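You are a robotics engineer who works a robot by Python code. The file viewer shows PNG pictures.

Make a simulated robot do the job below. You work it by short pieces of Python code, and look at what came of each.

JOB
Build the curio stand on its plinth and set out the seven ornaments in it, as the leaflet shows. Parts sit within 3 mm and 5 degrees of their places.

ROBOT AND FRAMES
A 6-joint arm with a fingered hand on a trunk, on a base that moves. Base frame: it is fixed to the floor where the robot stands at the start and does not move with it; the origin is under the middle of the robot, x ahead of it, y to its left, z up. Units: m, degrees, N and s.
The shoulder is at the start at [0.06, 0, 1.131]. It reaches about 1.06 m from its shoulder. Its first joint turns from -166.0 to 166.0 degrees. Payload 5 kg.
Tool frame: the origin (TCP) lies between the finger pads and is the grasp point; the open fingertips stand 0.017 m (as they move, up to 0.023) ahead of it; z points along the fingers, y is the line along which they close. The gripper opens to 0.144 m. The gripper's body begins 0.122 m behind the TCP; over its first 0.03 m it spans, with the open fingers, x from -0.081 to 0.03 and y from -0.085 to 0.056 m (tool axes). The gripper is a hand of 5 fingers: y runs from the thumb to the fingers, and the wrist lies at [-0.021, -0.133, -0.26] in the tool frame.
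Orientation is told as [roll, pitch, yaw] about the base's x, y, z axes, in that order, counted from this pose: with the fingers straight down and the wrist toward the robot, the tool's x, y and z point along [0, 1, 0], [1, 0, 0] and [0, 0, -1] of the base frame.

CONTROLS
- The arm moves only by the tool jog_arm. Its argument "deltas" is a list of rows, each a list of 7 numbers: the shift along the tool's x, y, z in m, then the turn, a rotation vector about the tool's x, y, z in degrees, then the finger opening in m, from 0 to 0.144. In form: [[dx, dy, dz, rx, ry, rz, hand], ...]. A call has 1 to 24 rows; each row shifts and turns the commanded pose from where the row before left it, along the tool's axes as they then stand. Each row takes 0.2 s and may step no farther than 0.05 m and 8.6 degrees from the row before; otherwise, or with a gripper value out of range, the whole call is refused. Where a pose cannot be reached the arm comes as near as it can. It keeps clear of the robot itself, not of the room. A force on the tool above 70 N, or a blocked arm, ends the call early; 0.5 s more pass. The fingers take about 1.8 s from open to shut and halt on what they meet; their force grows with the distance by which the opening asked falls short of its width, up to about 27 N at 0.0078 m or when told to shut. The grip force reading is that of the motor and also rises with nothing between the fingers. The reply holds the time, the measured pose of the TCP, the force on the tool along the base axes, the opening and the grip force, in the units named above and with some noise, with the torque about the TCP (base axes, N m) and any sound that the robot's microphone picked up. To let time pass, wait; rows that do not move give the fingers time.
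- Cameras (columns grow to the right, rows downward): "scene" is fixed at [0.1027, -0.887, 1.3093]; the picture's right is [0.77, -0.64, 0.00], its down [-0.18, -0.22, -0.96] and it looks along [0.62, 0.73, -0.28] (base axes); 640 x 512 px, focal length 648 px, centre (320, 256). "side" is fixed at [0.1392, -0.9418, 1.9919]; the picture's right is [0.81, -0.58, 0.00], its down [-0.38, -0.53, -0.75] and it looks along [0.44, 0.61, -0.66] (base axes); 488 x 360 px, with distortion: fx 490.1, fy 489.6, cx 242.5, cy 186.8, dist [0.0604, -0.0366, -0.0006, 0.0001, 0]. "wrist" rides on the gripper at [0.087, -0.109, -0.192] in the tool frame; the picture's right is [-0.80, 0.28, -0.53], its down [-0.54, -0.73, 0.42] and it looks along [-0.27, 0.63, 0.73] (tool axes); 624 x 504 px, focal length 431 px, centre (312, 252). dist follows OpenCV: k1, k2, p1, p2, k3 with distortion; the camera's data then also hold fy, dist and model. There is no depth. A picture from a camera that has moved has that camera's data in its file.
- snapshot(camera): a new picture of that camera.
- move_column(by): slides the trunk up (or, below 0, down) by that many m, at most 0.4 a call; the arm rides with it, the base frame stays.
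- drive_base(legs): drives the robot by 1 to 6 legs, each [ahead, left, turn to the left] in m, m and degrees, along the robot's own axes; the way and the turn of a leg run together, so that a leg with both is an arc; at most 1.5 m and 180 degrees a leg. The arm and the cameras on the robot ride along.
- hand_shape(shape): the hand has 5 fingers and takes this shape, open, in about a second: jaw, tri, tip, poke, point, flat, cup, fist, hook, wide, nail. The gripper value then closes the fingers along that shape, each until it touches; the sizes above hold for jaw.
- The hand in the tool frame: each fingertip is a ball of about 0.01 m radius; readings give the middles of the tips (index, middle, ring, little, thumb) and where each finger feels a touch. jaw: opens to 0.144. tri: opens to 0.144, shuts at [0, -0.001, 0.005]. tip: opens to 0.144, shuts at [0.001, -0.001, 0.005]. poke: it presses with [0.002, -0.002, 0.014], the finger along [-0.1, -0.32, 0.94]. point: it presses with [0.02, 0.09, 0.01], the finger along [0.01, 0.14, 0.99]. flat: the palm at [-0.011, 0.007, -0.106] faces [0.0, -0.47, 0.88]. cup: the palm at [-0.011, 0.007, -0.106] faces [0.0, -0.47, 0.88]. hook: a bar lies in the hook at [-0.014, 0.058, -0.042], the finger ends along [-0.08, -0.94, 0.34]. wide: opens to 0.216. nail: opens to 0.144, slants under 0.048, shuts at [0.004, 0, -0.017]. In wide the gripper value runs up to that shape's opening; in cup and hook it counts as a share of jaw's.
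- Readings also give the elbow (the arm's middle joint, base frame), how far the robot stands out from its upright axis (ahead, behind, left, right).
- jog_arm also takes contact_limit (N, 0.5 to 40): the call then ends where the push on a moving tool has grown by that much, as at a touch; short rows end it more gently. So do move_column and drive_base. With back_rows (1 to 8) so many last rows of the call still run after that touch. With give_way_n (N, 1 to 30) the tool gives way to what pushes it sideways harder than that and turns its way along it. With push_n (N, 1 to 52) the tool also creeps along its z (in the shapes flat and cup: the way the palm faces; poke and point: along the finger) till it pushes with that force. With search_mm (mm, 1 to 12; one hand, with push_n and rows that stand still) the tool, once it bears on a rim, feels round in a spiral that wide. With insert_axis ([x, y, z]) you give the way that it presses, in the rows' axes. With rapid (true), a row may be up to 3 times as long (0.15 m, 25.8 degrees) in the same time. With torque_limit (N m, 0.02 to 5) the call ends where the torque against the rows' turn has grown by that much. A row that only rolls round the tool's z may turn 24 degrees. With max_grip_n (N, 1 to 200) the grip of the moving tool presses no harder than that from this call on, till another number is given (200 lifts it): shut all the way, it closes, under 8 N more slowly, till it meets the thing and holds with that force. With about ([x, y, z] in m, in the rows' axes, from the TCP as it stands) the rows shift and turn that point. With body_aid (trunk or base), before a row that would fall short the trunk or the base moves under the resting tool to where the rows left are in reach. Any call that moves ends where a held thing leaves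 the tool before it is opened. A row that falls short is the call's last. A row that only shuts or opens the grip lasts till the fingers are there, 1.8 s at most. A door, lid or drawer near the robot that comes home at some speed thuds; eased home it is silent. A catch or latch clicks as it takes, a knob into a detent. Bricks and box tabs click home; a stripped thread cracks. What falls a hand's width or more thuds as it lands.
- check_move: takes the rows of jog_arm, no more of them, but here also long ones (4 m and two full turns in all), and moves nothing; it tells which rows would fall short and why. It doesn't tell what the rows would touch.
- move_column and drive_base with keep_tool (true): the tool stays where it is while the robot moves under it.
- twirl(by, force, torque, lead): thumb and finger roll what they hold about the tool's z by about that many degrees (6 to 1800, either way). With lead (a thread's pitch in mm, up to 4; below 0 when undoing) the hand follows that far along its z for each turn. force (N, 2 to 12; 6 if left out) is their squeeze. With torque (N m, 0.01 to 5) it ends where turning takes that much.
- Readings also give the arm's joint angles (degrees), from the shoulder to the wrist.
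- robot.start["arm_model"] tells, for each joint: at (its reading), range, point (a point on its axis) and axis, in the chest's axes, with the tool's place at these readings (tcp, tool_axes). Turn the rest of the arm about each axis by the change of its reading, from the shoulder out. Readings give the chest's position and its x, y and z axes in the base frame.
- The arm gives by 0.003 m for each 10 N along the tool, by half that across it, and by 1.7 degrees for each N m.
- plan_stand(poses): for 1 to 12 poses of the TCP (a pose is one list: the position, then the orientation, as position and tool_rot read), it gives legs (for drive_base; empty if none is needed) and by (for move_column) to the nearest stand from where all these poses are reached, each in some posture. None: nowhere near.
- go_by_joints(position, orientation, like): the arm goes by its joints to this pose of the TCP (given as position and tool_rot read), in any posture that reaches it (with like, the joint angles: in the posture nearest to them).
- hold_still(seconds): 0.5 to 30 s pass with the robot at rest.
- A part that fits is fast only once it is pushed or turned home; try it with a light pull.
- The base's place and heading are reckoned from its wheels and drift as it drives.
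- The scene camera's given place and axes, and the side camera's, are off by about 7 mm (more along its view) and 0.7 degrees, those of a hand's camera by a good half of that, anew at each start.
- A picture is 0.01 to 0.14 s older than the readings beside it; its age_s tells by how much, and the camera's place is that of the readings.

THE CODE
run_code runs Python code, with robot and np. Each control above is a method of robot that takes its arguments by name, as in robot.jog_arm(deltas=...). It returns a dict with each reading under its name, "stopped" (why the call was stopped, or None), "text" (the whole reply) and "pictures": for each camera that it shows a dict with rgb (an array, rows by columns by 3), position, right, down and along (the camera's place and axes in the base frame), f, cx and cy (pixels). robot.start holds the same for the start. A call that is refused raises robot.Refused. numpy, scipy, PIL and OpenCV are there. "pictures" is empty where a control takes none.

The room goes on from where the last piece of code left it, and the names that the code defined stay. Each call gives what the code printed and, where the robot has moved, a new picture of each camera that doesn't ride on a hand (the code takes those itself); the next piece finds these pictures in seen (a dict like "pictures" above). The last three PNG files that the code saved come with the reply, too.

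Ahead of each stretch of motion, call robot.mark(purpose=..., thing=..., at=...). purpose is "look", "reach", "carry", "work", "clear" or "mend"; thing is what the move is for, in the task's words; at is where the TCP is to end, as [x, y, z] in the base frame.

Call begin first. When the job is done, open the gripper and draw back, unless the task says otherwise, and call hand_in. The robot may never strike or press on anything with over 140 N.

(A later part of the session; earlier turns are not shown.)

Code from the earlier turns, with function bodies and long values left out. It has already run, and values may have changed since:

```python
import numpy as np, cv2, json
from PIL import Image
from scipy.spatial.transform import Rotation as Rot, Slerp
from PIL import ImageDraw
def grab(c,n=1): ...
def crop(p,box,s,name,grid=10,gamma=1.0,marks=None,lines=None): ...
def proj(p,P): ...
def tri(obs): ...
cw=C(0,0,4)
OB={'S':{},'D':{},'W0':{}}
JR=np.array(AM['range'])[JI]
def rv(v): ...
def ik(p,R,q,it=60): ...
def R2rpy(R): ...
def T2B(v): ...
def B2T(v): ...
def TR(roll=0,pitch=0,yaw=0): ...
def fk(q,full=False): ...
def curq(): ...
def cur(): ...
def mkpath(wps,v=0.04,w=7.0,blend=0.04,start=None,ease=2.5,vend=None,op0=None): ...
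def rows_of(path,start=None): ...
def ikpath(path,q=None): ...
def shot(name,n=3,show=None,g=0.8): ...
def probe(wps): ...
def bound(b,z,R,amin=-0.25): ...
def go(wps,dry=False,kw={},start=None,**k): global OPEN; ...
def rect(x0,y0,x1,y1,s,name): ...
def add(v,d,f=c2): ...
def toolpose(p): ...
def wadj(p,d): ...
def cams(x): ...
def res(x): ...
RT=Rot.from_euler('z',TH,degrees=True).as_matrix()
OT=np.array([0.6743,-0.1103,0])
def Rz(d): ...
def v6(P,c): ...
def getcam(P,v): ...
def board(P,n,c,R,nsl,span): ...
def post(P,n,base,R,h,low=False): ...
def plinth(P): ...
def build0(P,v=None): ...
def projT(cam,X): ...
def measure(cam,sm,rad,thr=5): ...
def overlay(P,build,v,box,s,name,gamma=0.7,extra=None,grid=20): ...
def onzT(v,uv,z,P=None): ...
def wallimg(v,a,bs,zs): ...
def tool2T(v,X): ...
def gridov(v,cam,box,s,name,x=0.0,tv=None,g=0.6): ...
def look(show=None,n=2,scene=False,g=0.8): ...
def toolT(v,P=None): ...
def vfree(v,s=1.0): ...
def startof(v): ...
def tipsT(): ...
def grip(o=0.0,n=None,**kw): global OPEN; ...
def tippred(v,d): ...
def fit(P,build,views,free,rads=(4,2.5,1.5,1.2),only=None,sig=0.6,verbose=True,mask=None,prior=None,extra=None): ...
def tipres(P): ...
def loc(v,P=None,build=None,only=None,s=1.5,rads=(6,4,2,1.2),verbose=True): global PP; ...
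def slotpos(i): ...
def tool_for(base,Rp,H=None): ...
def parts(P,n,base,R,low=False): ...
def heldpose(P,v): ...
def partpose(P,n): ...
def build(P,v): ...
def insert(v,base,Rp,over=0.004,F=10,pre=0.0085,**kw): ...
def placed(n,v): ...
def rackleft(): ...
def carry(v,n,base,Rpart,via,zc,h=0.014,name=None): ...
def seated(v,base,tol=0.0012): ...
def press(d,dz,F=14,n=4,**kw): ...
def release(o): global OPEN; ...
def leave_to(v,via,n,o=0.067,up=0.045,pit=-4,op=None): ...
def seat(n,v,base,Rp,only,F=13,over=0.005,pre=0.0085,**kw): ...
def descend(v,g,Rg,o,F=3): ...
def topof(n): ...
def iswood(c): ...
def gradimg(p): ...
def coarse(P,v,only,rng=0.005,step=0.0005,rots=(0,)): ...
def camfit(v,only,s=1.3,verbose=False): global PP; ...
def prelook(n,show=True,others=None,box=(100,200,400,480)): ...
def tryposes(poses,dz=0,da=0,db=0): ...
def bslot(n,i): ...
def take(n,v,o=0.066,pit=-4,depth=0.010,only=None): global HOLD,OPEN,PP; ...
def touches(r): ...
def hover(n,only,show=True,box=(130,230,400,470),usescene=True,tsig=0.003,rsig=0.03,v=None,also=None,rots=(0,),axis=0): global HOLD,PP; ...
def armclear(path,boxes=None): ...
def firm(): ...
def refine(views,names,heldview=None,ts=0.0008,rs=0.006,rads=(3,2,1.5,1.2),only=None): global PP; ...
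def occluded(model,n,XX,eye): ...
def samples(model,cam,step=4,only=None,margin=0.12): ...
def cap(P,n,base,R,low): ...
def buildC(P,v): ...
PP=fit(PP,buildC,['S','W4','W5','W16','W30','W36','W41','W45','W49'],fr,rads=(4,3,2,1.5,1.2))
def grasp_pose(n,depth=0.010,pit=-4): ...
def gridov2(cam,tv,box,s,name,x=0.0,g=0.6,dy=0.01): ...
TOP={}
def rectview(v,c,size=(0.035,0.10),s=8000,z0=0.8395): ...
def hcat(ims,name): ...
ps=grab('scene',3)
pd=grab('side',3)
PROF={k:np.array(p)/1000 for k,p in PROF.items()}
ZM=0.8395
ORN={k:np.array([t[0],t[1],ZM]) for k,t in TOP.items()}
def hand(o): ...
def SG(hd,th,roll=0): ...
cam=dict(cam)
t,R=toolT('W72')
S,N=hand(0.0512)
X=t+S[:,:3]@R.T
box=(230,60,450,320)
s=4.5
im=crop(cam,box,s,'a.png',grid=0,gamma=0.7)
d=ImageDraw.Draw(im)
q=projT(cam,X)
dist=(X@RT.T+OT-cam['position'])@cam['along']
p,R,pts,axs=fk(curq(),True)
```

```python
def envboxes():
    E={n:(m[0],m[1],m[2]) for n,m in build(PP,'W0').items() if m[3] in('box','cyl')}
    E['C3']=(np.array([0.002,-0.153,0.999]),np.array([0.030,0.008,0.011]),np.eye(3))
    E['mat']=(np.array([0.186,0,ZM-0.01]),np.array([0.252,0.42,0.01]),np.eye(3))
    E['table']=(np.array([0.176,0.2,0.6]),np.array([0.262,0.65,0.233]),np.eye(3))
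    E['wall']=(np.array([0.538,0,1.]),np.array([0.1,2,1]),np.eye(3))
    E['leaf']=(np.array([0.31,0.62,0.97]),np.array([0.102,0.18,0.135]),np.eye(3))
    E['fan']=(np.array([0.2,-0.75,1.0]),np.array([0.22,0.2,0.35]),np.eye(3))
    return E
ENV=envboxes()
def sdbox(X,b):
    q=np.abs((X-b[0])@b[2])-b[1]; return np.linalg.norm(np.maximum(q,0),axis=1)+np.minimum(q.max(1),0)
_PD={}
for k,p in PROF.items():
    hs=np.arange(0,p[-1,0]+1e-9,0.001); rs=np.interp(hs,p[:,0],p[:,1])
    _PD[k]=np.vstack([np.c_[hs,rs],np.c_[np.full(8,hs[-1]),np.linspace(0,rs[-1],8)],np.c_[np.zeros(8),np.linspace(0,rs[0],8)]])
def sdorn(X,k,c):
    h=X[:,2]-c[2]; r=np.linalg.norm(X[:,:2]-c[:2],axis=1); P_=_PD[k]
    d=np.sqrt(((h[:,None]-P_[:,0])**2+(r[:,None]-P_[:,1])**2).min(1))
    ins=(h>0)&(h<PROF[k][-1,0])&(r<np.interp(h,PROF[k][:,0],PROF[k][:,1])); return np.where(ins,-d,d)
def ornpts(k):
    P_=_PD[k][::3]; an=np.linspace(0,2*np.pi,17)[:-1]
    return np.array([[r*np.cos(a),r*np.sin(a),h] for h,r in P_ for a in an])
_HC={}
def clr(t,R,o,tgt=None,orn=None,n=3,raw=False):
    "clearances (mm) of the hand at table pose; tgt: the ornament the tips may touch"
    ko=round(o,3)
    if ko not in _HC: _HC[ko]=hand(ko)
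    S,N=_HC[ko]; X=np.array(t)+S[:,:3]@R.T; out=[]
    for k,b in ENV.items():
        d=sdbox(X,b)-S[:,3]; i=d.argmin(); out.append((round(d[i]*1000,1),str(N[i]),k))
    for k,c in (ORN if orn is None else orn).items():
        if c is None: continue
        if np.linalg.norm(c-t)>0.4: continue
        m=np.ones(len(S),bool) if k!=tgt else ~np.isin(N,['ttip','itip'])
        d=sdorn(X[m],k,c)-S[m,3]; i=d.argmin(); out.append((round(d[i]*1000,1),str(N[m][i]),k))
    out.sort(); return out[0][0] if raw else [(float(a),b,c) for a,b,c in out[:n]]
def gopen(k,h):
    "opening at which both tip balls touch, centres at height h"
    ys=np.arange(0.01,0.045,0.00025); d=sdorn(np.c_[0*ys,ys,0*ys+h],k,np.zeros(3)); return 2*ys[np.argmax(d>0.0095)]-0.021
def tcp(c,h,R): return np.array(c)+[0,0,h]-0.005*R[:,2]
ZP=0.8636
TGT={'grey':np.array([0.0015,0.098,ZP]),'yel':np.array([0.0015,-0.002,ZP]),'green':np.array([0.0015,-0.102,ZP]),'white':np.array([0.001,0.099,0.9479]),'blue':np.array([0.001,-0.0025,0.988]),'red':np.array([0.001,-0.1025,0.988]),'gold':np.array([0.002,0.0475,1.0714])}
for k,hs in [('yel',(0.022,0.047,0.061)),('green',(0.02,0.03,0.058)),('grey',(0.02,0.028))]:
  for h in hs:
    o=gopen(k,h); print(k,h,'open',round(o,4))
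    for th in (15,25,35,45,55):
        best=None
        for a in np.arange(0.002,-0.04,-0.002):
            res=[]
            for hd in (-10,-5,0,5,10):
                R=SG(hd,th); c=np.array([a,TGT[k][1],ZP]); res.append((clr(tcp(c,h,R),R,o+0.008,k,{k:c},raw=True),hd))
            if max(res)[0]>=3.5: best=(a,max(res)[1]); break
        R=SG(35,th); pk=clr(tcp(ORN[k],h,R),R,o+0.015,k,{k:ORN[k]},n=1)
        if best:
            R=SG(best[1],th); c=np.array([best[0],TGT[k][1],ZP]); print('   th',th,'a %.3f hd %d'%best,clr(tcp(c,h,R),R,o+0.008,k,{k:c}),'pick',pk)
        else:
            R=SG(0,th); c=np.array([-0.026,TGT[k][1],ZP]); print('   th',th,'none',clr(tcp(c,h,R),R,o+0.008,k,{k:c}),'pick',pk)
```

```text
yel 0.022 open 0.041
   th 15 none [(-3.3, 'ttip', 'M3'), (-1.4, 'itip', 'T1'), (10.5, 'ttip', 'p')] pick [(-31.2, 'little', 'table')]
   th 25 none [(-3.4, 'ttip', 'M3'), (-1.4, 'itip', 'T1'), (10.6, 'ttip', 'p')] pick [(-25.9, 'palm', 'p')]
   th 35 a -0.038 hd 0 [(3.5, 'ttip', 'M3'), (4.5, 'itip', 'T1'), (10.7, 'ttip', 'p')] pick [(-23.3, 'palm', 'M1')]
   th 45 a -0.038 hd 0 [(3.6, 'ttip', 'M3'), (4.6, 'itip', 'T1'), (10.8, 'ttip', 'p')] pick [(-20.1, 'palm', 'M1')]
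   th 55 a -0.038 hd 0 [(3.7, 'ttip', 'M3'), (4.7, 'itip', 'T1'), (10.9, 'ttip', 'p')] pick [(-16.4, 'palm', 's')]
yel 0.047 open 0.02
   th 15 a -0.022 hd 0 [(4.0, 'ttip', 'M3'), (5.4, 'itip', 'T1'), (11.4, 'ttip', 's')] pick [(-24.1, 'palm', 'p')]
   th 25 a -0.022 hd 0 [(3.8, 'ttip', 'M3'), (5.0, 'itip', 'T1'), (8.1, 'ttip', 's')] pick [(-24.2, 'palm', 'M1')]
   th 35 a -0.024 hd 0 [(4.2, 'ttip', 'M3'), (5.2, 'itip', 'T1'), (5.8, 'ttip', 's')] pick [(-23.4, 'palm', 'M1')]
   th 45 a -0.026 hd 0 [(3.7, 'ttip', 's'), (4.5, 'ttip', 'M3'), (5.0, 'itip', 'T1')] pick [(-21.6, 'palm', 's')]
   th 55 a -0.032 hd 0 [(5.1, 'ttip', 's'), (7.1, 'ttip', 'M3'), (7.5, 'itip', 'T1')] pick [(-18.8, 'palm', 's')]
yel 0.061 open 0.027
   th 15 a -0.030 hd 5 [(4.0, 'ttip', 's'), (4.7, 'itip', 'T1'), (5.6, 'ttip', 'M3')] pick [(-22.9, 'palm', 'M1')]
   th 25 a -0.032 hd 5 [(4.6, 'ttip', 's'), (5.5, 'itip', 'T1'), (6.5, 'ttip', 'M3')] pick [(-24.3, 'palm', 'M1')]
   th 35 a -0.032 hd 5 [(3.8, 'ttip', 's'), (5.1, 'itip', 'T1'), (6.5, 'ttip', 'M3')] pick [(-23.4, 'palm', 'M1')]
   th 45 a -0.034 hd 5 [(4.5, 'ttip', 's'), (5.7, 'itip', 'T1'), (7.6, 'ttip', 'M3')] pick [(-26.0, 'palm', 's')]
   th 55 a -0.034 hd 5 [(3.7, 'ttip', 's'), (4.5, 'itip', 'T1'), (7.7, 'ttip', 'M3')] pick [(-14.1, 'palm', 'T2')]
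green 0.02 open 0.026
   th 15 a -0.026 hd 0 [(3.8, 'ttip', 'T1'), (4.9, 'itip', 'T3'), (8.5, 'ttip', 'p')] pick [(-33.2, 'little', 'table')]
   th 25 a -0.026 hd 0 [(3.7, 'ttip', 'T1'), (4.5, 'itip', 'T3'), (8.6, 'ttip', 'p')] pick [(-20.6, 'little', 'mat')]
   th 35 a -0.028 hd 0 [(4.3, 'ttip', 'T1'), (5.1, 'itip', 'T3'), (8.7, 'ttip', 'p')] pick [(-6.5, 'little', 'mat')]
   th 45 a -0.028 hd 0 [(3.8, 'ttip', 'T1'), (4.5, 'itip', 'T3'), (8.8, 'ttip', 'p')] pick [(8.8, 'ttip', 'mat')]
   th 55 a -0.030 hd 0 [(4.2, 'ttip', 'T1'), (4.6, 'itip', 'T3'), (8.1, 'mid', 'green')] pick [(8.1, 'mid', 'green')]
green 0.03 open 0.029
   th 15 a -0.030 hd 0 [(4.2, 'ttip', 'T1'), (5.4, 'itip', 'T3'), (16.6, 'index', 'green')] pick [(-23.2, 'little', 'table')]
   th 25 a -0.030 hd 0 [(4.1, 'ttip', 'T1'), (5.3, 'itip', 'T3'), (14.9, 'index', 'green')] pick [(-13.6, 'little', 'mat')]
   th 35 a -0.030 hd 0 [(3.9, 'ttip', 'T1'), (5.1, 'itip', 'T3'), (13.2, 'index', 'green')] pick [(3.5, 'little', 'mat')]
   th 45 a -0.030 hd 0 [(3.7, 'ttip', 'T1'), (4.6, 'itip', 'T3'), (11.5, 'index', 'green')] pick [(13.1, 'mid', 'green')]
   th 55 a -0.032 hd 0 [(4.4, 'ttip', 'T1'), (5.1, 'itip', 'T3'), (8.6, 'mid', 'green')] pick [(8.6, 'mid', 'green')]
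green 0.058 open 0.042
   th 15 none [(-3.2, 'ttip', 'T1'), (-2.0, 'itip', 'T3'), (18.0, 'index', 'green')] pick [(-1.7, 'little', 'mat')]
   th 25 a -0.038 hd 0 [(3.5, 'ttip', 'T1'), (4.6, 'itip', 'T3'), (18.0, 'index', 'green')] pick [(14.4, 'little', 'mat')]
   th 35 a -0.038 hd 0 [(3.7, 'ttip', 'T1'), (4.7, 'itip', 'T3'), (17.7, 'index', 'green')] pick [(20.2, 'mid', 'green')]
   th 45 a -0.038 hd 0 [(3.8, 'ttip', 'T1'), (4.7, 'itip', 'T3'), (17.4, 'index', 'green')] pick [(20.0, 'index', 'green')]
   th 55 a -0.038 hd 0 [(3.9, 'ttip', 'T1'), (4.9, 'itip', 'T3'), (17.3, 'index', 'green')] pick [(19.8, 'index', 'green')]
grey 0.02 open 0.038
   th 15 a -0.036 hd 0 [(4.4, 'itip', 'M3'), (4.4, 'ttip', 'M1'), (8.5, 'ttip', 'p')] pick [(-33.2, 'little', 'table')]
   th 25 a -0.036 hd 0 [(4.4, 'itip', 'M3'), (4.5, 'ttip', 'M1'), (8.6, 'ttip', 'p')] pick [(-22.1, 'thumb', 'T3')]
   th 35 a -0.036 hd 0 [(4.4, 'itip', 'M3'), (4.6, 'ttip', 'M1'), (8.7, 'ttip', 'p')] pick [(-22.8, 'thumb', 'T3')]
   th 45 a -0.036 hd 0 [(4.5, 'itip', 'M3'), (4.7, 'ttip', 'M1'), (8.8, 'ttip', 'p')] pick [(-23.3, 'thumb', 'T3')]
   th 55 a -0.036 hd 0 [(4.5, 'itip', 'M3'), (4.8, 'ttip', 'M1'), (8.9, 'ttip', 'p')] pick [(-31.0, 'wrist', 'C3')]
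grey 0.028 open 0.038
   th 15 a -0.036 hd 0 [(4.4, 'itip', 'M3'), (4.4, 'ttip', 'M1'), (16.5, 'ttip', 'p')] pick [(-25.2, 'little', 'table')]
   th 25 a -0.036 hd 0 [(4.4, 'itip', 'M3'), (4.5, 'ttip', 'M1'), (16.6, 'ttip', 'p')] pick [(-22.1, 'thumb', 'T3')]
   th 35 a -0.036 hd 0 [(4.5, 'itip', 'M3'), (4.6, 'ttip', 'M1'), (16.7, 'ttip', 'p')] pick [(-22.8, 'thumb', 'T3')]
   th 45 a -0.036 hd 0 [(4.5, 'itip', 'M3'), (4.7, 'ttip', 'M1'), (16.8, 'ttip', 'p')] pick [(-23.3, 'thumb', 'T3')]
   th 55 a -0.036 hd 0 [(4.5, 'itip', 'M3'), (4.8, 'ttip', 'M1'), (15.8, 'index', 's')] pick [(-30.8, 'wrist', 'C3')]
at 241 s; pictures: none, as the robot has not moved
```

```python
def tcp(c,h,R,back=0):
    z=R[:,2]; u=np.cross([0,0,1],R[:,1]); u/=np.linalg.norm(u)
    return np.array(c)+[0,0,h]-0.005*z-back*u
def state(done):
    return {k:(TGT[k] if k in done else ORN[k]) for k in ORN}
def picks(k,h,th,done,extra=0.014,back=0):
    o=gopen(k,h); out=[]
    for hd in range(-180,180,15):
        R=SG(hd,th); c=clr(tcp(ORN[k],h,R,back),R,o+extra,k,state(done),raw=True)
        if c>5: out.append((hd,int(c)))
    return out
def places(k,h,th,done,extra=0.008,c=None,back=0):
    o=gopen(k,h); out=[]; s=state(done+[k]); c=TGT[k] if c is None else c; s[k]=c
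    for hd in range(-60,61,5):
        R=SG(hd,th); cc=clr(tcp(c,h,R,back),R,o+extra,k,s,n=2); out.append((cc[0][0],hd,cc))
    return max(out)
print('grey')
for h,th in [(0.028,40),(0.028,45),(0.028,55),(0.033,45)]:
    print(h,th,picks('grey',h,th,['yel','green'],back=0.004)); print('    ',places('grey',h,th,[],0.006,np.array([-0.028,0.098,ZP]),0.004))
D9=['yel','green','grey']
print('yel',picks('yel',0.047,30,[],0.02),places('yel',0.047,30,[],0.007,np.array([-0.025,-0.002,ZP])))
print('green',picks('green',0.026,45,['yel'],0.02),places('green',0.026,45,[],0.006,np.array([-0.026,-0.102,ZP]),0.002))
print('blue')
for h in (0.028,):
  for th in (15,25,35,40,45):
    print(h,th,picks('blue',h,th,D9+['red'])); print('    ',places('blue',h,th,D9+['red']))
print('white')
for h in (0.05,0.056,0.062):
  for th in (20,30,40,45):
    print(h,th,picks('white',h,th,D9+['red','blue'])); print('    ',places('white',h,th,D9+['red','blue']))
print('red')
for h in (0.072,):
  for th in (20,30,45,60,90):
    print(h,th,picks('red',h,th,D9)); print('    ',places('red',h,th,D9))
print('gold')
for h in (0.02,):
  for th in (45,60,90):
    print(h,th,picks('gold',h,th,D9)); print('    ',places('gold',h,th,D9))
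```

```text
grey
0.028 40 [(-105, 10), (-90, 10)]
     (3.0, 0, [(3.0, 'ttip', 'M1'), (3.2, 'itip', 'M3')])
0.028 45 [(-105, 10), (-90, 14)]
     (3.0, 0, [(3.0, 'ttip', 'M1'), (3.1, 'itip', 'M3')])
0.028 55 [(-105, 9), (-90, 15)]
     (2.5, 0, [(2.5, 'itip', 'M3'), (3.1, 'ttip', 'M1')])
0.033 45 [(-105, 11), (-90, 17)]
     (3.0, 0, [(3.0, 'ttip', 'M1'), (3.1, 'itip', 'M3')])
yel [(-180, 11), (-60, 11), (-45, 11), (-30, 11), (-15, 11), (0, 11), (15, 10)] (5.3, 0, [(5.3, 'ttip', 'M3'), (6.4, 'itip', 'T1')])
green [(0, 13), (15, 13), (30, 13), (45, 13), (60, 13), (105, 13), (120, 13), (135, 13), (150, 13)] (3.8, 0, [(3.8, 'ttip', 'T1'), (4.5, 'itip', 'T3')])
blue
0.028 15 []
     (2.4, -30, [(2.4, 'thumb', 't'), (2.9, 'itip', 'M2')])
0.028 25 []
     (-1.9, -20, [(-1.9, 'thumb', 't'), (-1.0, 'itip', 'M2')])
0.028 35 []
     (-7.9, -10, [(-7.9, 'index', 'M2'), (-4.5, 'thumb', 't')])
0.028 40 [(-75, 10), (-60, 10), (-45, 7), (120, 10), (135, 10), (150, 8)]
     (-9.2, -10, [(-9.2, 'thumb', 't'), (-8.2, 'index', 'M2')])
0.028 45 [(-75, 16), (-60, 15), (120, 13), (135, 16), (150, 16)]
     (-11.9, -5, [(-11.9, 'index', 'M2'), (-10.3, 'thumb', 't')])
white
0.05 20 []
     (4.0, 15, [(4.0, 'ttip', 'T2'), (4.6, 'mid', 'm')])
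0.05 30 [(-105, 9), (-90, 14), (-75, 14), (-60, 14), (-45, 14), (45, 14), (60, 14), (75, 14), (90, 14), (105, 14), (120, 14), (135, 14), (150, 14)]
     (6.1, 20, [(6.1, 'ttip', 'T2'), (7.1, 'itip', 'm')])
0.05 40 [(-105, 16), (-90, 17), (-75, 17), (-60, 17), (-45, 14), (45, 17), (60, 17), (75, 17), (90, 17), (105, 17), (120, 17), (135, 17), (150, 17), (165, 17)]
     (-0.2, 15, [(-0.2, 'index', 't'), (1.8, 'ttip', 'T2')])
0.05 45 [(-105, 15), (-90, 15), (-75, 15), (-60, 15), (-45, 15), (45, 15), (60, 15), (75, 15), (90, 15), (105, 15), (120, 15), (135, 15), (150, 15), (165, 15)]
     (-2.6, 10, [(-2.6, 'ttip', 'T2'), (-2.5, 'index', 't')])
0.056 20 []
     (6.8, 20, [(6.8, 'ttip', 'T2'), (8.8, 'mid', 'm')])
0.056 30 [(-105, 9), (-90, 16), (-75, 16), (-60, 16), (-45, 15), (45, 16), (60, 16), (75, 16), (90, 16), (105, 16), (120, 16), (135, 16), (150, 16)]
     (4.1, 20, [(4.1, 'index', 't'), (6.1, 'ttip', 'T2')])
0.056 40 [(-105, 13), (-90, 13), (-75, 13), (-60, 13), (-45, 13), (45, 13), (60, 13), (75, 13), (90, 13), (105, 13), (120, 13), (135, 13), (150, 13), (165, 13)]
     (-1.8, 10, [(-1.8, 'ttip', 'T2'), (-0.4, 'index', 't')])
0.056 45 [(-105, 12), (-90, 12), (-75, 12), (-60, 12), (-45, 12), (45, 12), (60, 12), (75, 12), (90, 12), (105, 12), (120, 12), (135, 12), (150, 12), (165, 12)]
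     (-6.1, 10, [(-6.1, 'index', 't'), (-2.6, 'ttip', 'T2')])
0.062 20 [(-105, 5), (-90, 10), (-75, 10), (-60, 10), (45, 10), (60, 10), (75, 10), (90, 10), (105, 10), (120, 10), (135, 10), (150, 10)]
     (6.5, 20, [(6.5, 'ttip', 'T2'), (10.0, 'ring', 'm')])
0.062 30 [(-105, 9), (-90, 13), (-75, 13), (-60, 13), (-45, 13), (45, 13), (60, 13), (75, 13), (90, 13), (105, 13), (120, 13), (135, 13), (150, 13)]
     (2.8, 15, [(2.8, 'ttip', 'T2'), (2.9, 'index', 't')])
0.062 40 [(-105, 11), (-90, 11), (-75, 11), (-60, 11), (-45, 11), (45, 11), (60, 11), (75, 11), (90, 11), (105, 11), (120, 11), (135, 11), (150, 11), (165, 11)]
     (-4.5, 10, [(-4.5, 'index', 't'), (-2.1, 'ttip', 'T2')])
0.062 45 [(-105, 10), (-90, 10), (-75, 10), (-60, 10), (-45, 10), (45, 10), (60, 10), (75, 10), (90, 10), (105, 10), (120, 10), (135, 10), (150, 10), (165, 10)]
     (-6.8, 5, [(-6.8, 'thumb', 'T2'), (-5.7, 'index', 't')])
red
0.072 20 [(-180, 20), (-15, 20), (0, 20), (15, 20), (30, 20), (45, 20), (60, 20), (75, 20), (165, 11)]
     (15.6, 60, [(15.6, 'ttip', 't'), (18.9, 'index', 'red')])
0.072 30 [(-180, 19), (-105, 9), (-15, 16), (0, 19), (15, 19), (30, 19), (45, 19), (60, 19), (75, 19), (165, 15)]
     (15.8, 60, [(15.8, 'ttip', 't'), (17.0, 'index', 'red')])
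0.072 45 [(-180, 16), (-165, 16), (-150, 5), (-135, 14), (-120, 16), (-105, 9), (0, 16), (15, 16), (30, 16), (45, 16), (60, 16), (75, 16), (90, 16), (165, 16)]
     (14.6, 60, [(14.6, 'index', 'red'), (16.0, 'ttip', 't')])
0.072 60 [(-180, 15), (-165, 15), (-150, 15), (-135, 15), (-120, 15), (-105, 9), (-15, 5), (0, 15), (15, 15), (30, 15), (45, 15), (60, 15), (75, 15), (90, 15), (105, 15), (120, 8), (135, 5), (150, 15), (165, 15)]
     (12.9, 60, [(12.9, 'index', 'red'), (16.1, 'ttip', 't')])
0.072 90 [(-180, 14), (-165, 14), (-150, 14), (-135, 14), (-120, 14), (-105, 14), (-90, 14), (-75, 14), (-60, 14), (-45, 14), (-30, 14), (-15, 14), (0, 14), (15, 14), (30, 14), (45, 14), (60, 14), (75, 14), (90, 14), (105, 14), (120, 14), (135, 14), (150, 14), (165, 14)]
     (10.8, 60, [(10.8, 'thumb', 'C2.c'), (11.8, 'ttip', 't')])
gold
0.02 45 [(-180, 8), (-120, 6), (-45, 8), (-30, 8), (-15, 8), (120, 8), (135, 8), (150, 8), (165, 8)]
     (8.9, -60, [(8.9, 'ttip', 't'), (9.2, 'little', 'C1.c')])
0.02 60 [(-180, 9), (-165, 9), (-150, 9), (-135, 9), (-120, 9), (-105, 9), (-90, 9), (-45, 9), (-30, 9), (-15, 9), (120, 8), (135, 9), (150, 9), (165, 9)]
     (9.2, 60, [(9.2, 'itip', 't'), (14.8, 'mid', 'gold')])
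0.02 90 [(-180, 7), (-165, 9), (-150, 9), (-135, 9), (-120, 9), (-105, 9), (-90, 9), (-75, 9), (-60, 9), (-45, 9), (-30, 9), (-15, 9), (0, 9), (15, 9), (30, 9), (45, 9), (60, 9), (75, 9)]
     (9.1, 60, [(9.1, 'itip', 't'), (14.4, 'index', 'gold')])
at 241 s; pictures: none, as the robot has not moved
```

```python
for h in (0.024,0.028,0.032):
  for th in (36,40,44):
    pk=picks('blue',h,th,D9,back=0.004)
    for a in np.arange(0.0,-0.03,-0.002):
        r=places('blue',h,th,D9,0.006,np.array([a,-0.0025,0.988]),0.004)
        if r[0]>=4: break
    print(h,th,pk,'a=%.3f'%a,r)
WC=np.array([-0.021,-0.133,-0.26])
POS={'yelP':(tcp(ORN['yel'],0.047,SG(5,30)),SG(5,30)),'yelS':(tcp([-0.025,-0.002,ZP],0.047,SG(0,30)),SG(0,30)),'yelB':(tcp([-0.07,-0.002,ZP],0.024,SG(0,30)),SG(0,30)),
'grnP':(tcp(ORN['green'],0.026,SG(30,45)),SG(30,45)),'grnS':(tcp([-0.026,-0.102,ZP],0.026,SG(0,45)),SG(0,45)),'grnB':(tcp([-0.075,-0.102,ZP],0.026,SG(0,45)),SG(0,45)),
'gryP':(tcp(ORN['grey'],0.03,SG(-90,45)),SG(-90,45)),'gryS':(tcp([-0.07,0.098,ZP],0.03,SG(0,45)),SG(0,45)),
'bluP':(tcp(ORN['blue'],0.028,SG(-60,40)),SG(-60,40)),'bluS':(tcp([-0.07,0.01,0.988],0.028,SG(-15,40)),SG(-15,40)),
'whP':(tcp(ORN['white'],0.056,SG(50,25)),SG(50,25)),'whS':(tcp([-0.06,0.08,0.948],0.056,SG(20,25)),SG(20,25)),
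'redP':(tcp(ORN['red'],0.072,SG(45,60)),SG(45,60)),'redS':(tcp(TGT['red'],0.072,SG(60,60)),SG(60,60)),
'gldP':(tcp(ORN['gold'],0.02,SG(30,90)),SG(30,90)),'gldS':(tcp(TGT['gold'],0.02,SG(60,90)),SG(60,90))}
SH=np.array([-0.428,0.037,0.991]); print('trunk',B2T([0.1999,-0.229,0]))
for k,(t,R) in POS.items(): print(k,(t+R@WC).round(3))
print(robot.plan_stand(poses=[[float(x) for x in np.r_[T2B(t),R2rpy(RT@R)]] for k,(t,R) in list(POS.items())[:8]])['text'])
print(robot.plan_stand(poses=[[float(x) for x in np.r_[T2B(t),R2rpy(RT@R)]] for k,(t,R) in list(POS.items())[8:]])['text'])
```

```text
0.024 36 [] a=-0.018 (4.7, -20, [(4.7, 'itip', 'M2'), (6.5, 'thumb', 't')])
0.024 40 [(-75, 6), (-60, 6), (-45, 6), (105, 5), (120, 6), (135, 6)] a=-0.020 (4.6, -20, [(4.6, 'thumb', 't'), (5.7, 'itip', 'M2')])
0.024 44 [(-75, 12), (-60, 12), (-45, 8), (120, 12), (135, 12), (150, 12)] a=-0.022 (4.3, -15, [(4.3, 'itip', 'M2'), (7.4, 'thumb', 't')])
0.028 36 [] a=-0.018 (4.1, -20, [(4.1, 'thumb', 't'), (4.4, 'itip', 'M2')])
0.028 40 [(-75, 10), (-60, 10), (-45, 9), (120, 10), (135, 10)] a=-0.022 (4.0, -15, [(4.0, 'itip', 'M2'), (8.4, 'thumb', 't')])
0.028 44 [(-75, 16), (-60, 16), (-45, 7), (120, 14), (135, 16), (150, 14)] a=-0.022 (4.0, -15, [(4.0, 'itip', 'M2'), (5.4, 'thumb', 't')])
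0.032 36 [(-75, 7), (-60, 7), (-45, 7), (105, 6), (120, 7), (135, 7)] a=-0.022 (4.9, -20, [(4.9, 'thumb', 't'), (6.6, 'itip', 'M2')])
0.032 40 [(-75, 14), (-60, 14), (-45, 8), (120, 14), (135, 14)] a=-0.022 (4.0, -15, [(4.0, 'itip', 'M2'), (6.1, 'thumb', 't')])
0.032 44 [(-75, 20), (-60, 17), (120, 15), (135, 20), (150, 14)] a=-0.024 (5.0, -15, [(5.0, 'thumb', 't'), (5.3, 'itip', 'M2')])
trunk [-0.4876  0.0371  0.    ]
yelP [-0.16   0.368  1.001]
yelS [-0.265  0.131  1.025]
yelB [-0.31   0.131  1.002]
grnP [-0.015  0.378  1.038]
grnS [-0.228  0.031  1.062]
grnB [-0.277  0.031  1.062]
gryP [0.239 0.054 1.042]
gryS [-0.272  0.231  1.066]
bluP [0.254 0.126 1.022]
bluS [-0.245  0.195  1.17 ]
whP [-0.086 -0.277  0.988]
whS [-0.34   0.12   1.097]
redP [-0.133 -0.295  1.13 ]
redS [-0.19  -0.166  1.279]
gldP [0.069 0.318 1.124]
gldS [-0.124  0.096  1.356]
legs: None
by: None
legs: [[0.075, 0.075, 0.0], [0.0, 0.0, -15.0]]
by: -0.2
at 241 s; pictures: scene, side
```

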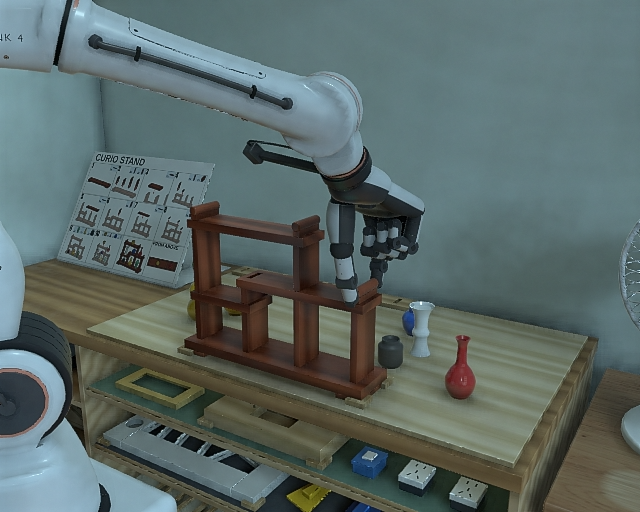

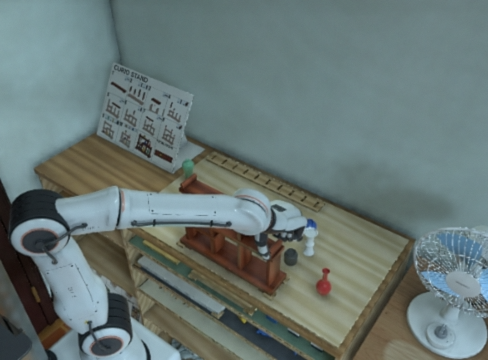

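```python
def reach(t,R,da=0,db=0,dz=0,full=False):
    t=np.array(t)-[da,db,dz]; w=t+R@WC; e=w-SH; e[2]=0; e/=np.linalg.norm(e)
    wv=SH+e*0.5; wv[2]=max(w[2],1.1); via=wv-R@WC
    p0,R0=cur(); Rm=Slerp([0,1],Rot.from_matrix([R0,RT@R]))(0.5).as_matrix(); wm=SH+[0.5,0,0.2]
    path=[(T2B(wm)-Rm@WC,Rm,0.05),(T2B(via),RT@R,0.05),(T2B(t),RT@R,0.05)]
    c=robot.check_move(deltas=rows_of(path)); s=c.get('would fall short')
    q=ikpath(mkpath([(B2T(a),b,o) for a,b,o in path]))[-1]
    if full: print(c['text'])
    return (not s),q,s
for da,db,dz in [(0,0,0),(0,-0.2,0),(-0.05,-0.15,0),(-0.14,0,0),(0,0,-0.2),(0,0,0.15)]:
    print(da,db,dz)
    for k,(t,R) in POS.items():
        ok,q,s=reach(t,R,da,db,dz); w=t+R@WC-[da,db,dz]
        print('   ',k,ok,q[:6].round().tolist(),'r=%.3f d=%.3f'%(np.hypot(w[0]+0.4876,w[1]-0.037),np.linalg.norm(w-SH)),(s or '')[:110])
```

```text
0, 41.0, 25.0] r=0.298 d=0.374 row 3 (row 3: the arm would meet the robot's body; short by 0.024 m and 0.0 degrees; the last pose is in reach
    gldP True [-44.0, 47.0, 59.0, -68.0, 103.0, 79.0] r=0.735 d=0.704 
    gldS True [-40.0, -8.0, 102.0, -62.0, 89.0, 50.0] r=0.447 d=0.541 
-0.05 -0.15 0
    yelP False [-56.0, 37.0, 95.0, -97.0, 91.0, 174.0] r=0.611 d=0.576 row 3 (row 3: joint 6 at its end (1 is at the shoulder); short by 0.011 m and 1.0 degrees; another posture of 
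    yelS False [-49.0, 3.0, 142.0, -100.0, 84.0, 190.0] r=0.366 d=0.326 row 3 (row 3: joint 6 at its end (1 is at the shoulder); short by 0.146 m and 1.0 degrees; another posture of 
    yelB False [-55.0, 4.0, 147.0, -98.0, 86.0, 195.0] r=0.334 d=0.296 row 3 (row 3: joint 6 at its end (1 is at the shoulder); short by 0.181 m and 0.0 degrees; the last pose is in
    grnP True [-47.0, 49.0, 69.0, -83.0, 63.0, 143.0] r=0.717 d=0.676 
    grnS True [-30.0, -8.0, 147.0, -92.0, 66.0, 171.0] r=0.341 d=0.297 
    grnB False [-36.0, -15.0, 154.0, -90.0, 71.0, 170.0] r=0.298 d=0.257 row 3 (row 3: joint 3 at its end (1 is at the shoulder); short by 0.044 m and 0.0 degrees; the last pose is in
    gryP False [-13.0, 62.0, 44.0, -117.0, 179.0, 117.0] r=0.794 d=0.738 row 3 (row 3: joint 5 at its end (1 is at the shoulder); short by 0.013 m and 1.0 degrees; the last pose is in
    gryS True [-59.0, 8.0, 128.0, -82.0, 90.0, 169.0] r=0.434 d=0.408 
    bluP True [-18.0, 83.0, 10.0, -121.0, 157.0, 106.0] r=0.827 d=0.770 
    bluS True [-53.0, -4.0, 125.0, -89.0, 111.0, 155.0] r=0.425 d=0.426 
    whP True [23.0, 21.0, 125.0, 119.0, 51.0, -93.0] r=0.480 d=0.424 
    whS False [-59.0, -16.0, 148.0, -105.0, 82.0, 179.0] r=0.306 d=0.291 row 3 (row 3: joint 6 at its end (1 is at the shoulder); short by 0.219 m and 1.0 degrees; the last pose is in
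    redP True [28.0, -0.0, 127.0, 52.0, 17.0, -27.0] r=0.443 d=0.414 
    redS True [11.0, -25.0, 128.0, 8.0, 39.0, 8.0] r=0.352 d=0.411 
    gldP True [-38.0, 48.0, 57.0, -67.0, 99.0, 76.0] r=0.744 d=0.709 
    gldS True [-30.0, -7.0, 101.0, -58.0, 82.0, 45.0] r=0.464 d=0.550 
-0.14 0 0
    yelP False [-39.0, 31.0, 106.0, -104.0, 74.0, 182.0] r=0.572 d=0.525 row 3 (row 3: joint 6 at its end (1 is at the shoulder); short by 0.081 m and 1.0 degrees; another posture of 
    yelS False [-17.0, 2.0, 143.0, -119.0, 62.0, 197.0] r=0.375 d=0.319 row 3 (row 3: joint 6 at its end (1 is at the shoulder); short by 0.197 m and 1.0 degrees; another posture of 
    yelB False [-20.0, 1.0, 151.0, -122.0, 65.0, 203.0] r=0.331 d=0.275 row 3 (row 3: joint 6 at its end (1 is at the shoulder); short by 0.245 m and 1.0 degrees; the last pose is in
    grnP True [-32.0, 45.0, 76.0, -84.0, 47.0, 146.0] r=0.701 d=0.651 
    grnS True [1.0, 0.0, 139.0, -107.0, 42.0, 175.0] r=0.399 d=0.347 
    grnB False [1.0, -8.0, 147.0, -107.0, 42.0, 176.0] r=0.350 d=0.299 row 3 (row 3: joint 6 at its end (1 is at the shoulder); short by 0.021 m and 1.0 degrees; another posture of 
    gryP False [-1.0, 78.0, 14.0, -99.0, 152.0, 127.0] r=0.867 d=0.809 row 3 (row 3: joint 5 at its end (1 is at the shoulder); short by 0.057 m and 0.0 degrees; no clear posture re
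    gryS True [-33.0, 2.0, 136.0, -90.0, 69.0, 169.0] r=0.405 d=0.362 
    bluP False [-6.0, 77.0, 20.0, -97.0, 128.0, 128.0] r=0.886 d=0.827 row 3 (row 3: the arm is stretched; short by 0.06 m and 0.0 degrees; no clear posture reaches the last pose fr
    bluS True [-26.0, -8.0, 129.0, -89.0, 85.0, 154.0] r=0.414 d=0.402 
    whP True [33.0, 38.0, 95.0, 96.0, 50.0, -73.0] r=0.626 d=0.575 
    whS False [-20.0, -22.0, 152.0, -122.0, 46.0, 193.0] r=0.300 d=0.265 row 2, 3 (row 2: joint 6 at its end (1 is at the shoulder); short by 0.034 m and 16.0 degrees; no clear postur
    redP True [38.0, 23.0, 98.0, 42.0, 29.0, -29.0] r=0.595 d=0.564 
    redS True [29.0, -3.0, 107.0, 25.0, 46.0, -21.0] r=0.483 d=0.517 
    gldP True [-24.0, 48.0, 57.0, -64.0, 88.0, 69.0] r=0.751 d=0.708 
    gldS True [-7.0, -1.0, 94.0, -44.0, 68.0, 27.0] r=0.507 d=0.578 
0 0 -0.2
    yelP True [-51.0, -0.0, 116.0, -97.0, 93.0, 156.0] r=0.465 d=0.474 
    yelS False [-30.0, -45.0, 147.0, -92.0, 81.0, 141.0] r=0.242 d=0.300 row 3 (row 3: the arm would meet the robot's body; short by 0.05 m and 0.0 degrees; the last pose is in reach 
    yelB False [-38.0, -53.0, 153.0, -95.0, 92.0, 139.0] r=0.201 d=0.259 row 3 (row 3: the arm would meet the robot's body; short by 0.069 m and 0.0 degrees; no clear posture reaches 
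    grnP True [-39.0, 15.0, 92.0, -76.0, 62.0, 128.0] r=0.583 d=0.590 
    grnS False [2.0, -43.0, 140.0, -66.0, 58.0, 111.0] r=0.259 d=0.337 row 3 (row 3: the arm would meet the robot's body; short by 0.06 m and 0.0 degrees; the last pose is in reach 
    grnB False [2.0, -53.0, 145.0, -63.0, 62.0, 104.0] r=0.210 d=0.310 row 3 (row 3: the arm would meet the robot's body; short by 0.111 m and 0.0 degrees; the last pose is in reach
    gryP False [-1.0, 40.0, 55.0, -127.0, 174.0, 101.0] r=0.727 d=0.713 row 3 (row 3: joint 5 at its end (1 is at the shoulder); short by 0.064 m and 1.0 degrees; the last pose is in
    gryS True [-51.0, -33.0, 135.0, -90.0, 110.0, 127.0] r=0.290 d=0.371 
    bluP True [-7.0, 44.0, 50.0, -106.0, 135.0, 119.0] r=0.747 d=0.725 
    bluS True [-41.0, -34.0, 121.0, -103.0, 125.0, 111.0] r=0.289 d=0.450 
    whP True [43.0, 7.0, 110.0, 71.0, 57.0, -50.0] r=0.509 d=0.504 
    whS False [-43.0, -59.0, 142.0, -88.0, 80.0, 125.0] r=0.170 d=0.329 row 3 (row 3: the arm would meet the robot's body; short by 0.105 m and 0.0 degrees; the last pose is in reach
    redP True [49.0, -1.0, 99.0, 20.0, 57.0, -24.0] r=0.485 d=0.559 
    redS True [41.0, -18.0, 94.0, 8.0, 84.0, -26.0] r=0.361 d=0.580 
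    gldP True [-29.0, 20.0, 73.0, -70.0, 105.0, 58.0] r=0.623 d=0.661 
    gldS True [-11.0, -13.0, 78.0, -56.0, 104.0, 4.0] r=0.369 d=0.645 
0 0 0.15
    yelP False [-51.0, 41.0, 121.0, -108.0, 79.0, 209.0] r=0.465 d=0.448 row 3 (row 3: joint 6 at its end (1 is at the shoulder); short by 0.229 m and 1.0 degrees; another posture of 
    yelS False [-30.0, 27.0, 159.0, -135.0, 81.0, 234.0] r=0.242 d=0.221 row 3 (row 3: joint 6 at its end (1 is at the shoulder); short by 0.37 m and 1.0 degrees; no clear posture rea
    yelB False [-39.0, 36.0, 162.0, -131.0, 84.0, 245.0] r=0.201 d=0.205 row 3 (row 3: joint 6 at its end (1 is at the shoulder); short by 0.404 m and 0.0 degrees; no clear posture re
    grnP False [-39.0, 45.0, 102.0, -110.0, 51.0, 185.0] r=0.583 d=0.545 row 3 (row 3: joint 6 at its end (1 is at the shoulder); short by 0.088 m and 1.0 degrees; another posture of 
    grnS False [2.0, 16.0, 160.0, -150.0, 62.0, 219.0] r=0.259 d=0.215 row 3 (row 3: joint 6 at its end (1 is at the shoulder); short by 0.256 m and 1.0 degrees; the last pose is in
    grnB False [2.0, 15.0, 168.0, -155.0, 67.0, 222.0] r=0.210 d=0.170 row 3 (row 3: joint 6 at its end (1 is at the shoulder); short by 0.299 m and 1.0 degrees; no clear posture re
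    gryP True [-1.0, 61.0, 69.0, -73.0, 118.0, 168.0] r=0.727 d=0.674 
    gryS False [-51.0, 18.0, 153.0, -94.0, 67.0, 210.0] r=0.290 d=0.260 row 3 (row 3: joint 6 at its end (1 is at the shoulder); short by 0.202 m and 0.0 degrees; the last pose is in
    bluP True [-7.0, 67.0, 61.0, -86.0, 104.0, 163.0] r=0.747 d=0.698 
    bluS False [-41.0, -8.0, 156.0, -88.0, 82.0, 186.0] r=0.289 d=0.243 row 3 (row 3: joint 6 at its end (1 is at the shoulder); short by 0.147 m and 1.0 degrees; no clear posture re
    whP True [43.0, 46.0, 113.0, 100.0, 69.0, -105.0] r=0.509 d=0.488 
    whS False [-43.0, -3.0, 174.0, -136.0, 79.0, 224.0] r=0.170 d=0.129 row 2, 3 (row 2: joint 6 at its end (1 is at the shoulder); short by 0.036 m and 6.0 degrees; no clear posture
    redP True [49.0, 24.0, 122.0, 94.0, 31.0, -94.0] r=0.485 d=0.444 
    redS True [41.0, -12.0, 139.0, 54.0, 39.0, -60.0] r=0.361 d=0.343 
    gldP True [-29.0, 39.0, 96.0, -65.0, 64.0, 104.0] r=0.623 d=0.571 
    gldS True [-11.0, -20.0, 133.0, -49.0, 49.0, 50.0] r=0.369 d=0.377
at 241 s; pictures: scene, side
```

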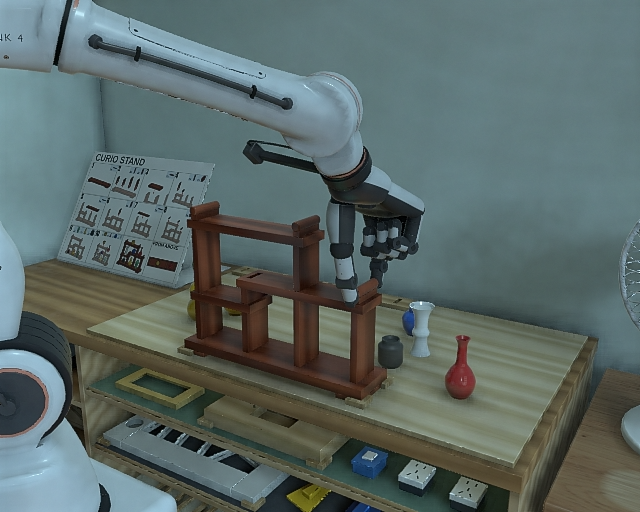

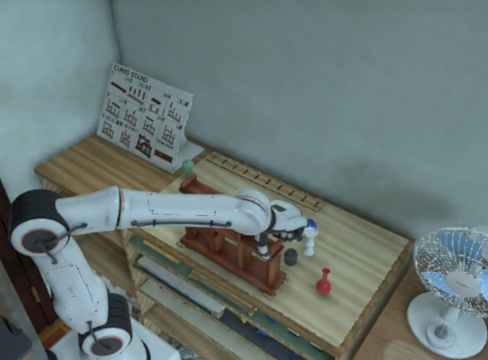

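```python
def picks(k,h,th,done,extra=0.014,back=0,hds=range(-180,180,5),lim=3):
    o=gopen(k,h); out=[]
    for hd in hds:
        R=SG(hd,th); c=clr(tcp(ORN[k],h,R,back),R,o+extra,k,state(done),n=1)[0]
        if c[0]>lim: out.append((hd,int(c[0]),c[1][:3]+'-'+c[2]))
    return out
for th in (55,60,65,70,75):
    print(th,picks('grey',0.028,th,['yel','green'],0.012,back=0.004,hds=list(range(-110,-40,10))+list(range(20,130,5)),lim=0))
    for a in (-0.028,-0.031):
        print('    ',a,places('grey',0.026,th,[],0.005,np.array([a,0.098,ZP]),0.004))
```

```text
55 [(-110, 4, 'thu-white'), (-100, 13, 'tti-white'), (-90, 15, 'iti-p'), (-80, 3, 'pal-T1')]
     -0.028 (2.8, 0, [(2.8, 'itip', 'M3'), (3.4, 'ttip', 'M1')])
     -0.031 (4.9, 0, [(4.9, 'itip', 'M3'), (5.2, 'ttip', 'M1')])
60 [(-100, 10, 'thu-white'), (-90, 16, 'iti-p'), (-80, 2, 'pal-T1')]
     -0.028 (2.2, 0, [(2.2, 'itip', 'M3'), (3.2, 'ttip', 'M1')])
     -0.031 (4.4, 0, [(4.4, 'itip', 'M3'), (5.2, 'ttip', 'M1')])
65 [(-100, 5, 'thu-white'), (-90, 15, 'thu-white'), (-80, 3, 'pal-T1')]
     -0.028 (1.4, 0, [(1.4, 'itip', 'M3'), (2.9, 'ttip', 'M1')])
     -0.031 (3.8, 0, [(3.8, 'itip', 'M3'), (5.1, 'ttip', 'M1')])
70 [(-100, 1, 'thu-white'), (-90, 11, 'thu-white'), (-80, 4, 'pal-T1')]
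     -0.028 (0.1, 0, [(0.1, 'itip', 'M3'), (2.2, 'ttip', 'M1')])
     -0.031 (2.7, 0, [(2.7, 'itip', 'M3'), (4.7, 'ttip', 'M1')])
75 [(-90, 6, 'thu-white'), (-80, 5, 'pal-m')]
     -0.028 (-1.6, 0, [(-1.6, 'itip', 'M3'), (-1.3, 'index', 's')])
     -0.031 (1.2, 0, [(1.2, 'itip', 'M3'), (1.7, 'index', 's')])
at 241 s; pictures: none, as the robot has not moved
```

```python
def armclr(q,sh=np.zeros(3)):
    p,R,pts,axs=fk(q[:6],True); P_=np.array([B2T(x) for x in pts])+sh; u=(P_[4]-P_[3]); u/=np.linalg.norm(u)
    X=np.array([np.r_[P_[4]-u*s,0.048] for s in np.linspace(0,0.36,25)]+[np.r_[P_[1]+(P_[2]-P_[1])*s,0.07] for s in np.linspace(0,1,10)])
    return min((round(float((sdbox(X[:,:3],b)-X[:,3]).min()*1000)),k) for k,b in ENV.items())
def solve(t,R,sh,qs=None):
    out=[]
    for q in (qs or [[-20,10,110,-90,80,130],[30,10,110,70,50,-50]]):
        q,e=ik(T2B(np.array(t)-sh),RT@R,q)
        if e<1e-4: out.append(q)
    return out
def marg(q): return min((q[:6]-JR[:,0]).min(),(JR[:,1]-q[:6]).min())
def rr(t,R,sh): w=t+R@WC-sh; return np.hypot(w[0]+0.4876,w[1]-0.037)
for th in (50,60,65):
  for da,dz in [(0,-0.1),(0,0),(0,0.1),(0,0.18),(0.04,0),(0.04,0.1)]:
    sh=np.array([da,0,dz]); R=SG(-90,th); t=tcp(ORN['grey'],0.028,R); s=solve(t,R,sh,[[-1,50,60,-90,120,140]])
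    R2=SG(0,th); t2=tcp([-0.075,0.098,ZP],0.028,R2); s2=solve(t2,R2,sh,[[-40,-20,130,-90,100,130]])
    print(th,da,dz,'pick',[(q.round().tolist(),armclr(q,sh)) for q in s],'place',[(q.round().tolist()) for q in s2],'r %.3f'%rr(t2,R2,sh),reach(t2,R2,*sh)[0])
```

```text
50 0 -0.1 pick [([0.0, 41.0, 65.0, -98.0, 152.0, 128.0], (-4, 't'))] place [[-49.0, -28.0, 143.0, -82.0, 98.0, 140.0]] r 0.298 True
50 0 0 pick [([0.0, 46.0, 70.0, -81.0, 133.0, 148.0], (32, 't'))] place [[-49.0, -17.0, 151.0, -80.0, 83.0, 162.0]] r 0.298 False
50 0 0.1 pick [([0.0, 55.0, 71.0, -72.0, 121.0, 161.0], (61, 't'))] place [[-49.0, 3.0, 154.0, -85.0, 70.0, 188.0]] r 0.298 False
50 0 0.18 pick [([0.0, 63.0, 68.0, -68.0, 114.0, 168.0], (78, 't'))] place [[-49.0, 22.0, 151.0, -93.0, 63.0, 209.0]] r 0.298 False
50 0.04 0 pick [([0.0, 40.0, 82.0, -76.0, 126.0, 155.0], (48, 't'))] place [[-57.0, -22.0, 155.0, -78.0, 90.0, 162.0]] r 0.269 False
50 0.04 0.1 pick [([0.0, 49.0, 82.0, -69.0, 114.0, 167.0], (77, 't'))] place [[-57.0, -0.0, 158.0, -80.0, 72.0, 189.0]] r 0.269 False
60 0 -0.1 pick [([3.0, 40.0, 62.0, -93.0, 153.0, 119.0], (11, 't'))] place [[-44.0, -25.0, 137.0, -76.0, 99.0, 127.0]] r 0.326 True
60 0 0 pick [([3.0, 45.0, 69.0, -75.0, 132.0, 141.0], (48, 'C2.c'))] place [[-44.0, -16.0, 146.0, -73.0, 83.0, 146.0]] r 0.326 True
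60 0 0.1 pick [([3.0, 52.0, 71.0, -66.0, 119.0, 154.0], (74, 'C2.c'))] place [[-44.0, -0.0, 150.0, -76.0, 68.0, 169.0]] r 0.326 False
60 0 0.18 pick [([3.0, 60.0, 69.0, -61.0, 111.0, 161.0], (90, 'C2.c'))] place [[-44.0, 17.0, 149.0, -83.0, 59.0, 189.0]] r 0.326 False
60 0.04 0 pick [([3.0, 38.0, 80.0, -70.0, 125.0, 147.0], (61, 'C2.c'))] place [[-50.0, -22.0, 150.0, -72.0, 89.0, 146.0]] r 0.295 False
60 0.04 0.1 pick [([3.0, 46.0, 82.0, -62.0, 112.0, 159.0], (87, 'C2.c'))] place [[-50.0, -4.0, 154.0, -72.0, 71.0, 171.0]] r 0.295 False
65 0 -0.1 pick [([5.0, 40.0, 60.0, -92.0, 155.0, 114.0], (15, 'C2.c'))] place [[-41.0, -23.0, 134.0, -74.0, 100.0, 120.0]] r 0.342 True
65 0 0 pick [([5.0, 44.0, 68.0, -72.0, 133.0, 137.0], (46, 'C2.c'))] place [[-41.0, -15.0, 143.0, -70.0, 84.0, 138.0]] r 0.342 True
65 0 0.1 pick [([5.0, 51.0, 71.0, -63.0, 118.0, 149.0], (74, 'C2.c'))] place [[-41.0, -0.0, 147.0, -71.0, 68.0, 160.0]] r 0.342 True
65 0 0.18 pick [([5.0, 59.0, 69.0, -58.0, 110.0, 156.0], (91, 'C2.c'))] place [[-41.0, 15.0, 147.0, -78.0, 58.0, 179.0]] r 0.342 False
65 0.04 0 pick [([5.0, 37.0, 79.0, -67.0, 125.0, 143.0], (60, 'C2.c'))] place [[-47.0, -20.0, 147.0, -69.0, 89.0, 139.0]] r 0.310 False
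65 0.04 0.1 pick [([5.0, 45.0, 82.0, -59.0, 111.0, 155.0], (87, 'C2.c'))] place [[-47.0, -5.0, 152.0, -69.0, 71.0, 162.0]] r 0.310 False
at 241 s; pictures: scene, side
```

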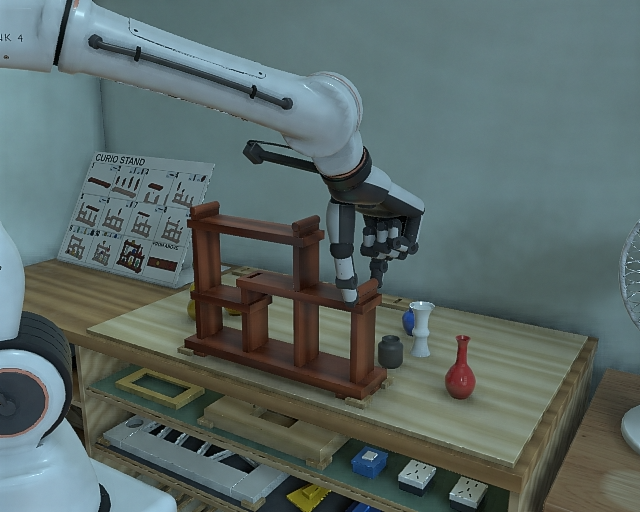

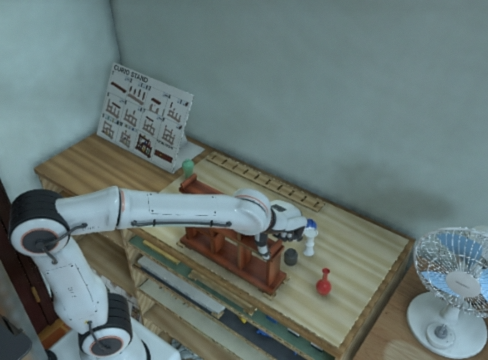

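```python
print('white',picks('white',0.056,25,D9+['red'],hds=range(20,100,10)))
print('blue',picks('blue',0.03,40,D9+['red','white'],back=0.004,hds=range(20,130,10)))
print('blueS',places('blue',0.03,40,D9+['red','white'],0.006,np.array([-0.022,-0.0025,0.988]),0.004))
print('gold',picks('gold',0.02,75,D9,hds=range(-30,120,15)))
def P_(c,h,hd,th): R=SG(hd,th); return tcp(c,h,R),R
PS={'gryS':P_([-0.075,0.098,ZP],0.028,0,50),'yelP':P_(ORN['yel'],0.047,5,33),'yelS':P_([-0.07,-0.002,ZP],0.047,0,33),'yelB':P_([-0.06,-0.002,ZP],0.024,0,33),
'grnP':P_(ORN['green'],0.026,45,45),'grnB':P_([-0.075,-0.102,ZP],0.026,0,45),
'gldP':P_(ORN['gold'],0.02,45,80),'gldS':P_(TGT['gold'],0.02,45,80),
'redP':P_(ORN['red'],0.072,45,75),'redS':P_(TGT['red'],0.072,60,75),
'whP':P_(ORN['white'],0.056,50,25),'whS':P_([-0.06,0.08,0.948],0.056,20,25),
'bluP':P_(ORN['blue'],0.03,60,40),'bluS':P_([-0.07,0.01,0.988],0.03,-15,40)}
res=[]
for da in (-0.1,-0.14,-0.18,-0.22):
  for db in (-0.15,-0.1,-0.05,0):
    for dz in (-0.2,-0.15,-0.1,-0.05):
        sh=np.array([da,db,dz]); worst=(99,'')
        for k,(t,R) in PS.items():
            s=solve(t,R,sh,[[-20,10,110,-90,80,130]] if k[:3] not in('red',) and k not in('whP','bluP') else [[30,10,110,50,50,-40]])
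            if not s: worst=(-99,k); break
            q=s[0]; m=min(marg(q),(rr(t,R,sh)-0.315)*400,q[2]-15,(armclr(q,sh)[0]-20)/2)
            worst=min(worst,(m,k))
        res.append((round(worst[0],1),worst[1],da,db,dz))
res.sort(reverse=True); print(res[:12])
```

```text
white [(40, 12, 'lit-mat'), (50, 12, 'lit-mat'), (60, 12, 'lit-mat'), (70, 12, 'lit-mat'), (80, 12, 'lit-mat'), (90, 12, 'lit-mat')]
blue [(60, 12, 'lit-mat'), (70, 12, 'lit-mat'), (80, 12, 'lit-mat'), (90, 12, 'lit-mat'), (100, 12, 'lit-mat'), (110, 12, 'lit-mat'), (120, 12, 'lit-mat')]
blueS (4.0, -15, [(4.0, 'itip', 'M2'), (7.2, 'thumb', 't')])
gold [(-30, 9, 'iti-mat'), (-15, 9, 'iti-mat'), (0, 9, 'iti-mat'), (15, 9, 'iti-mat'), (30, 9, 'iti-mat'), (45, 9, 'iti-mat')]
[(5.5, 'bluP', -0.14, -0.1, -0.15), (5.0, 'bluP', -0.18, -0.1, -0.15), (3.5, 'bluP', -0.14, -0.1, -0.2), (np.float64(2.0), 'yelB', -0.1, -0.15, -0.1), (np.float64(2.0), 'yelB', -0.18, -0.15, -0.1), (2.0, 'bluP', -0.18, -0.05, -0.15), (np.float64(1.8), 'yelB', -0.14, -0.15, -0.1), (1.5, 'gldP', -0.1, -0.15, -0.15), (1.5, 'gldP', -0.14, -0.15, -0.15), (1.0, 'bluP', -0.22, -0.05, -0.15), (np.float64(0.9), 'whS', -0.14, -0.05, -0.15), (np.float64(0.8), 'yelB', -0.14, -0.1, -0.1)]
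at 241 s; pictures: none, as the robot has not moved
```

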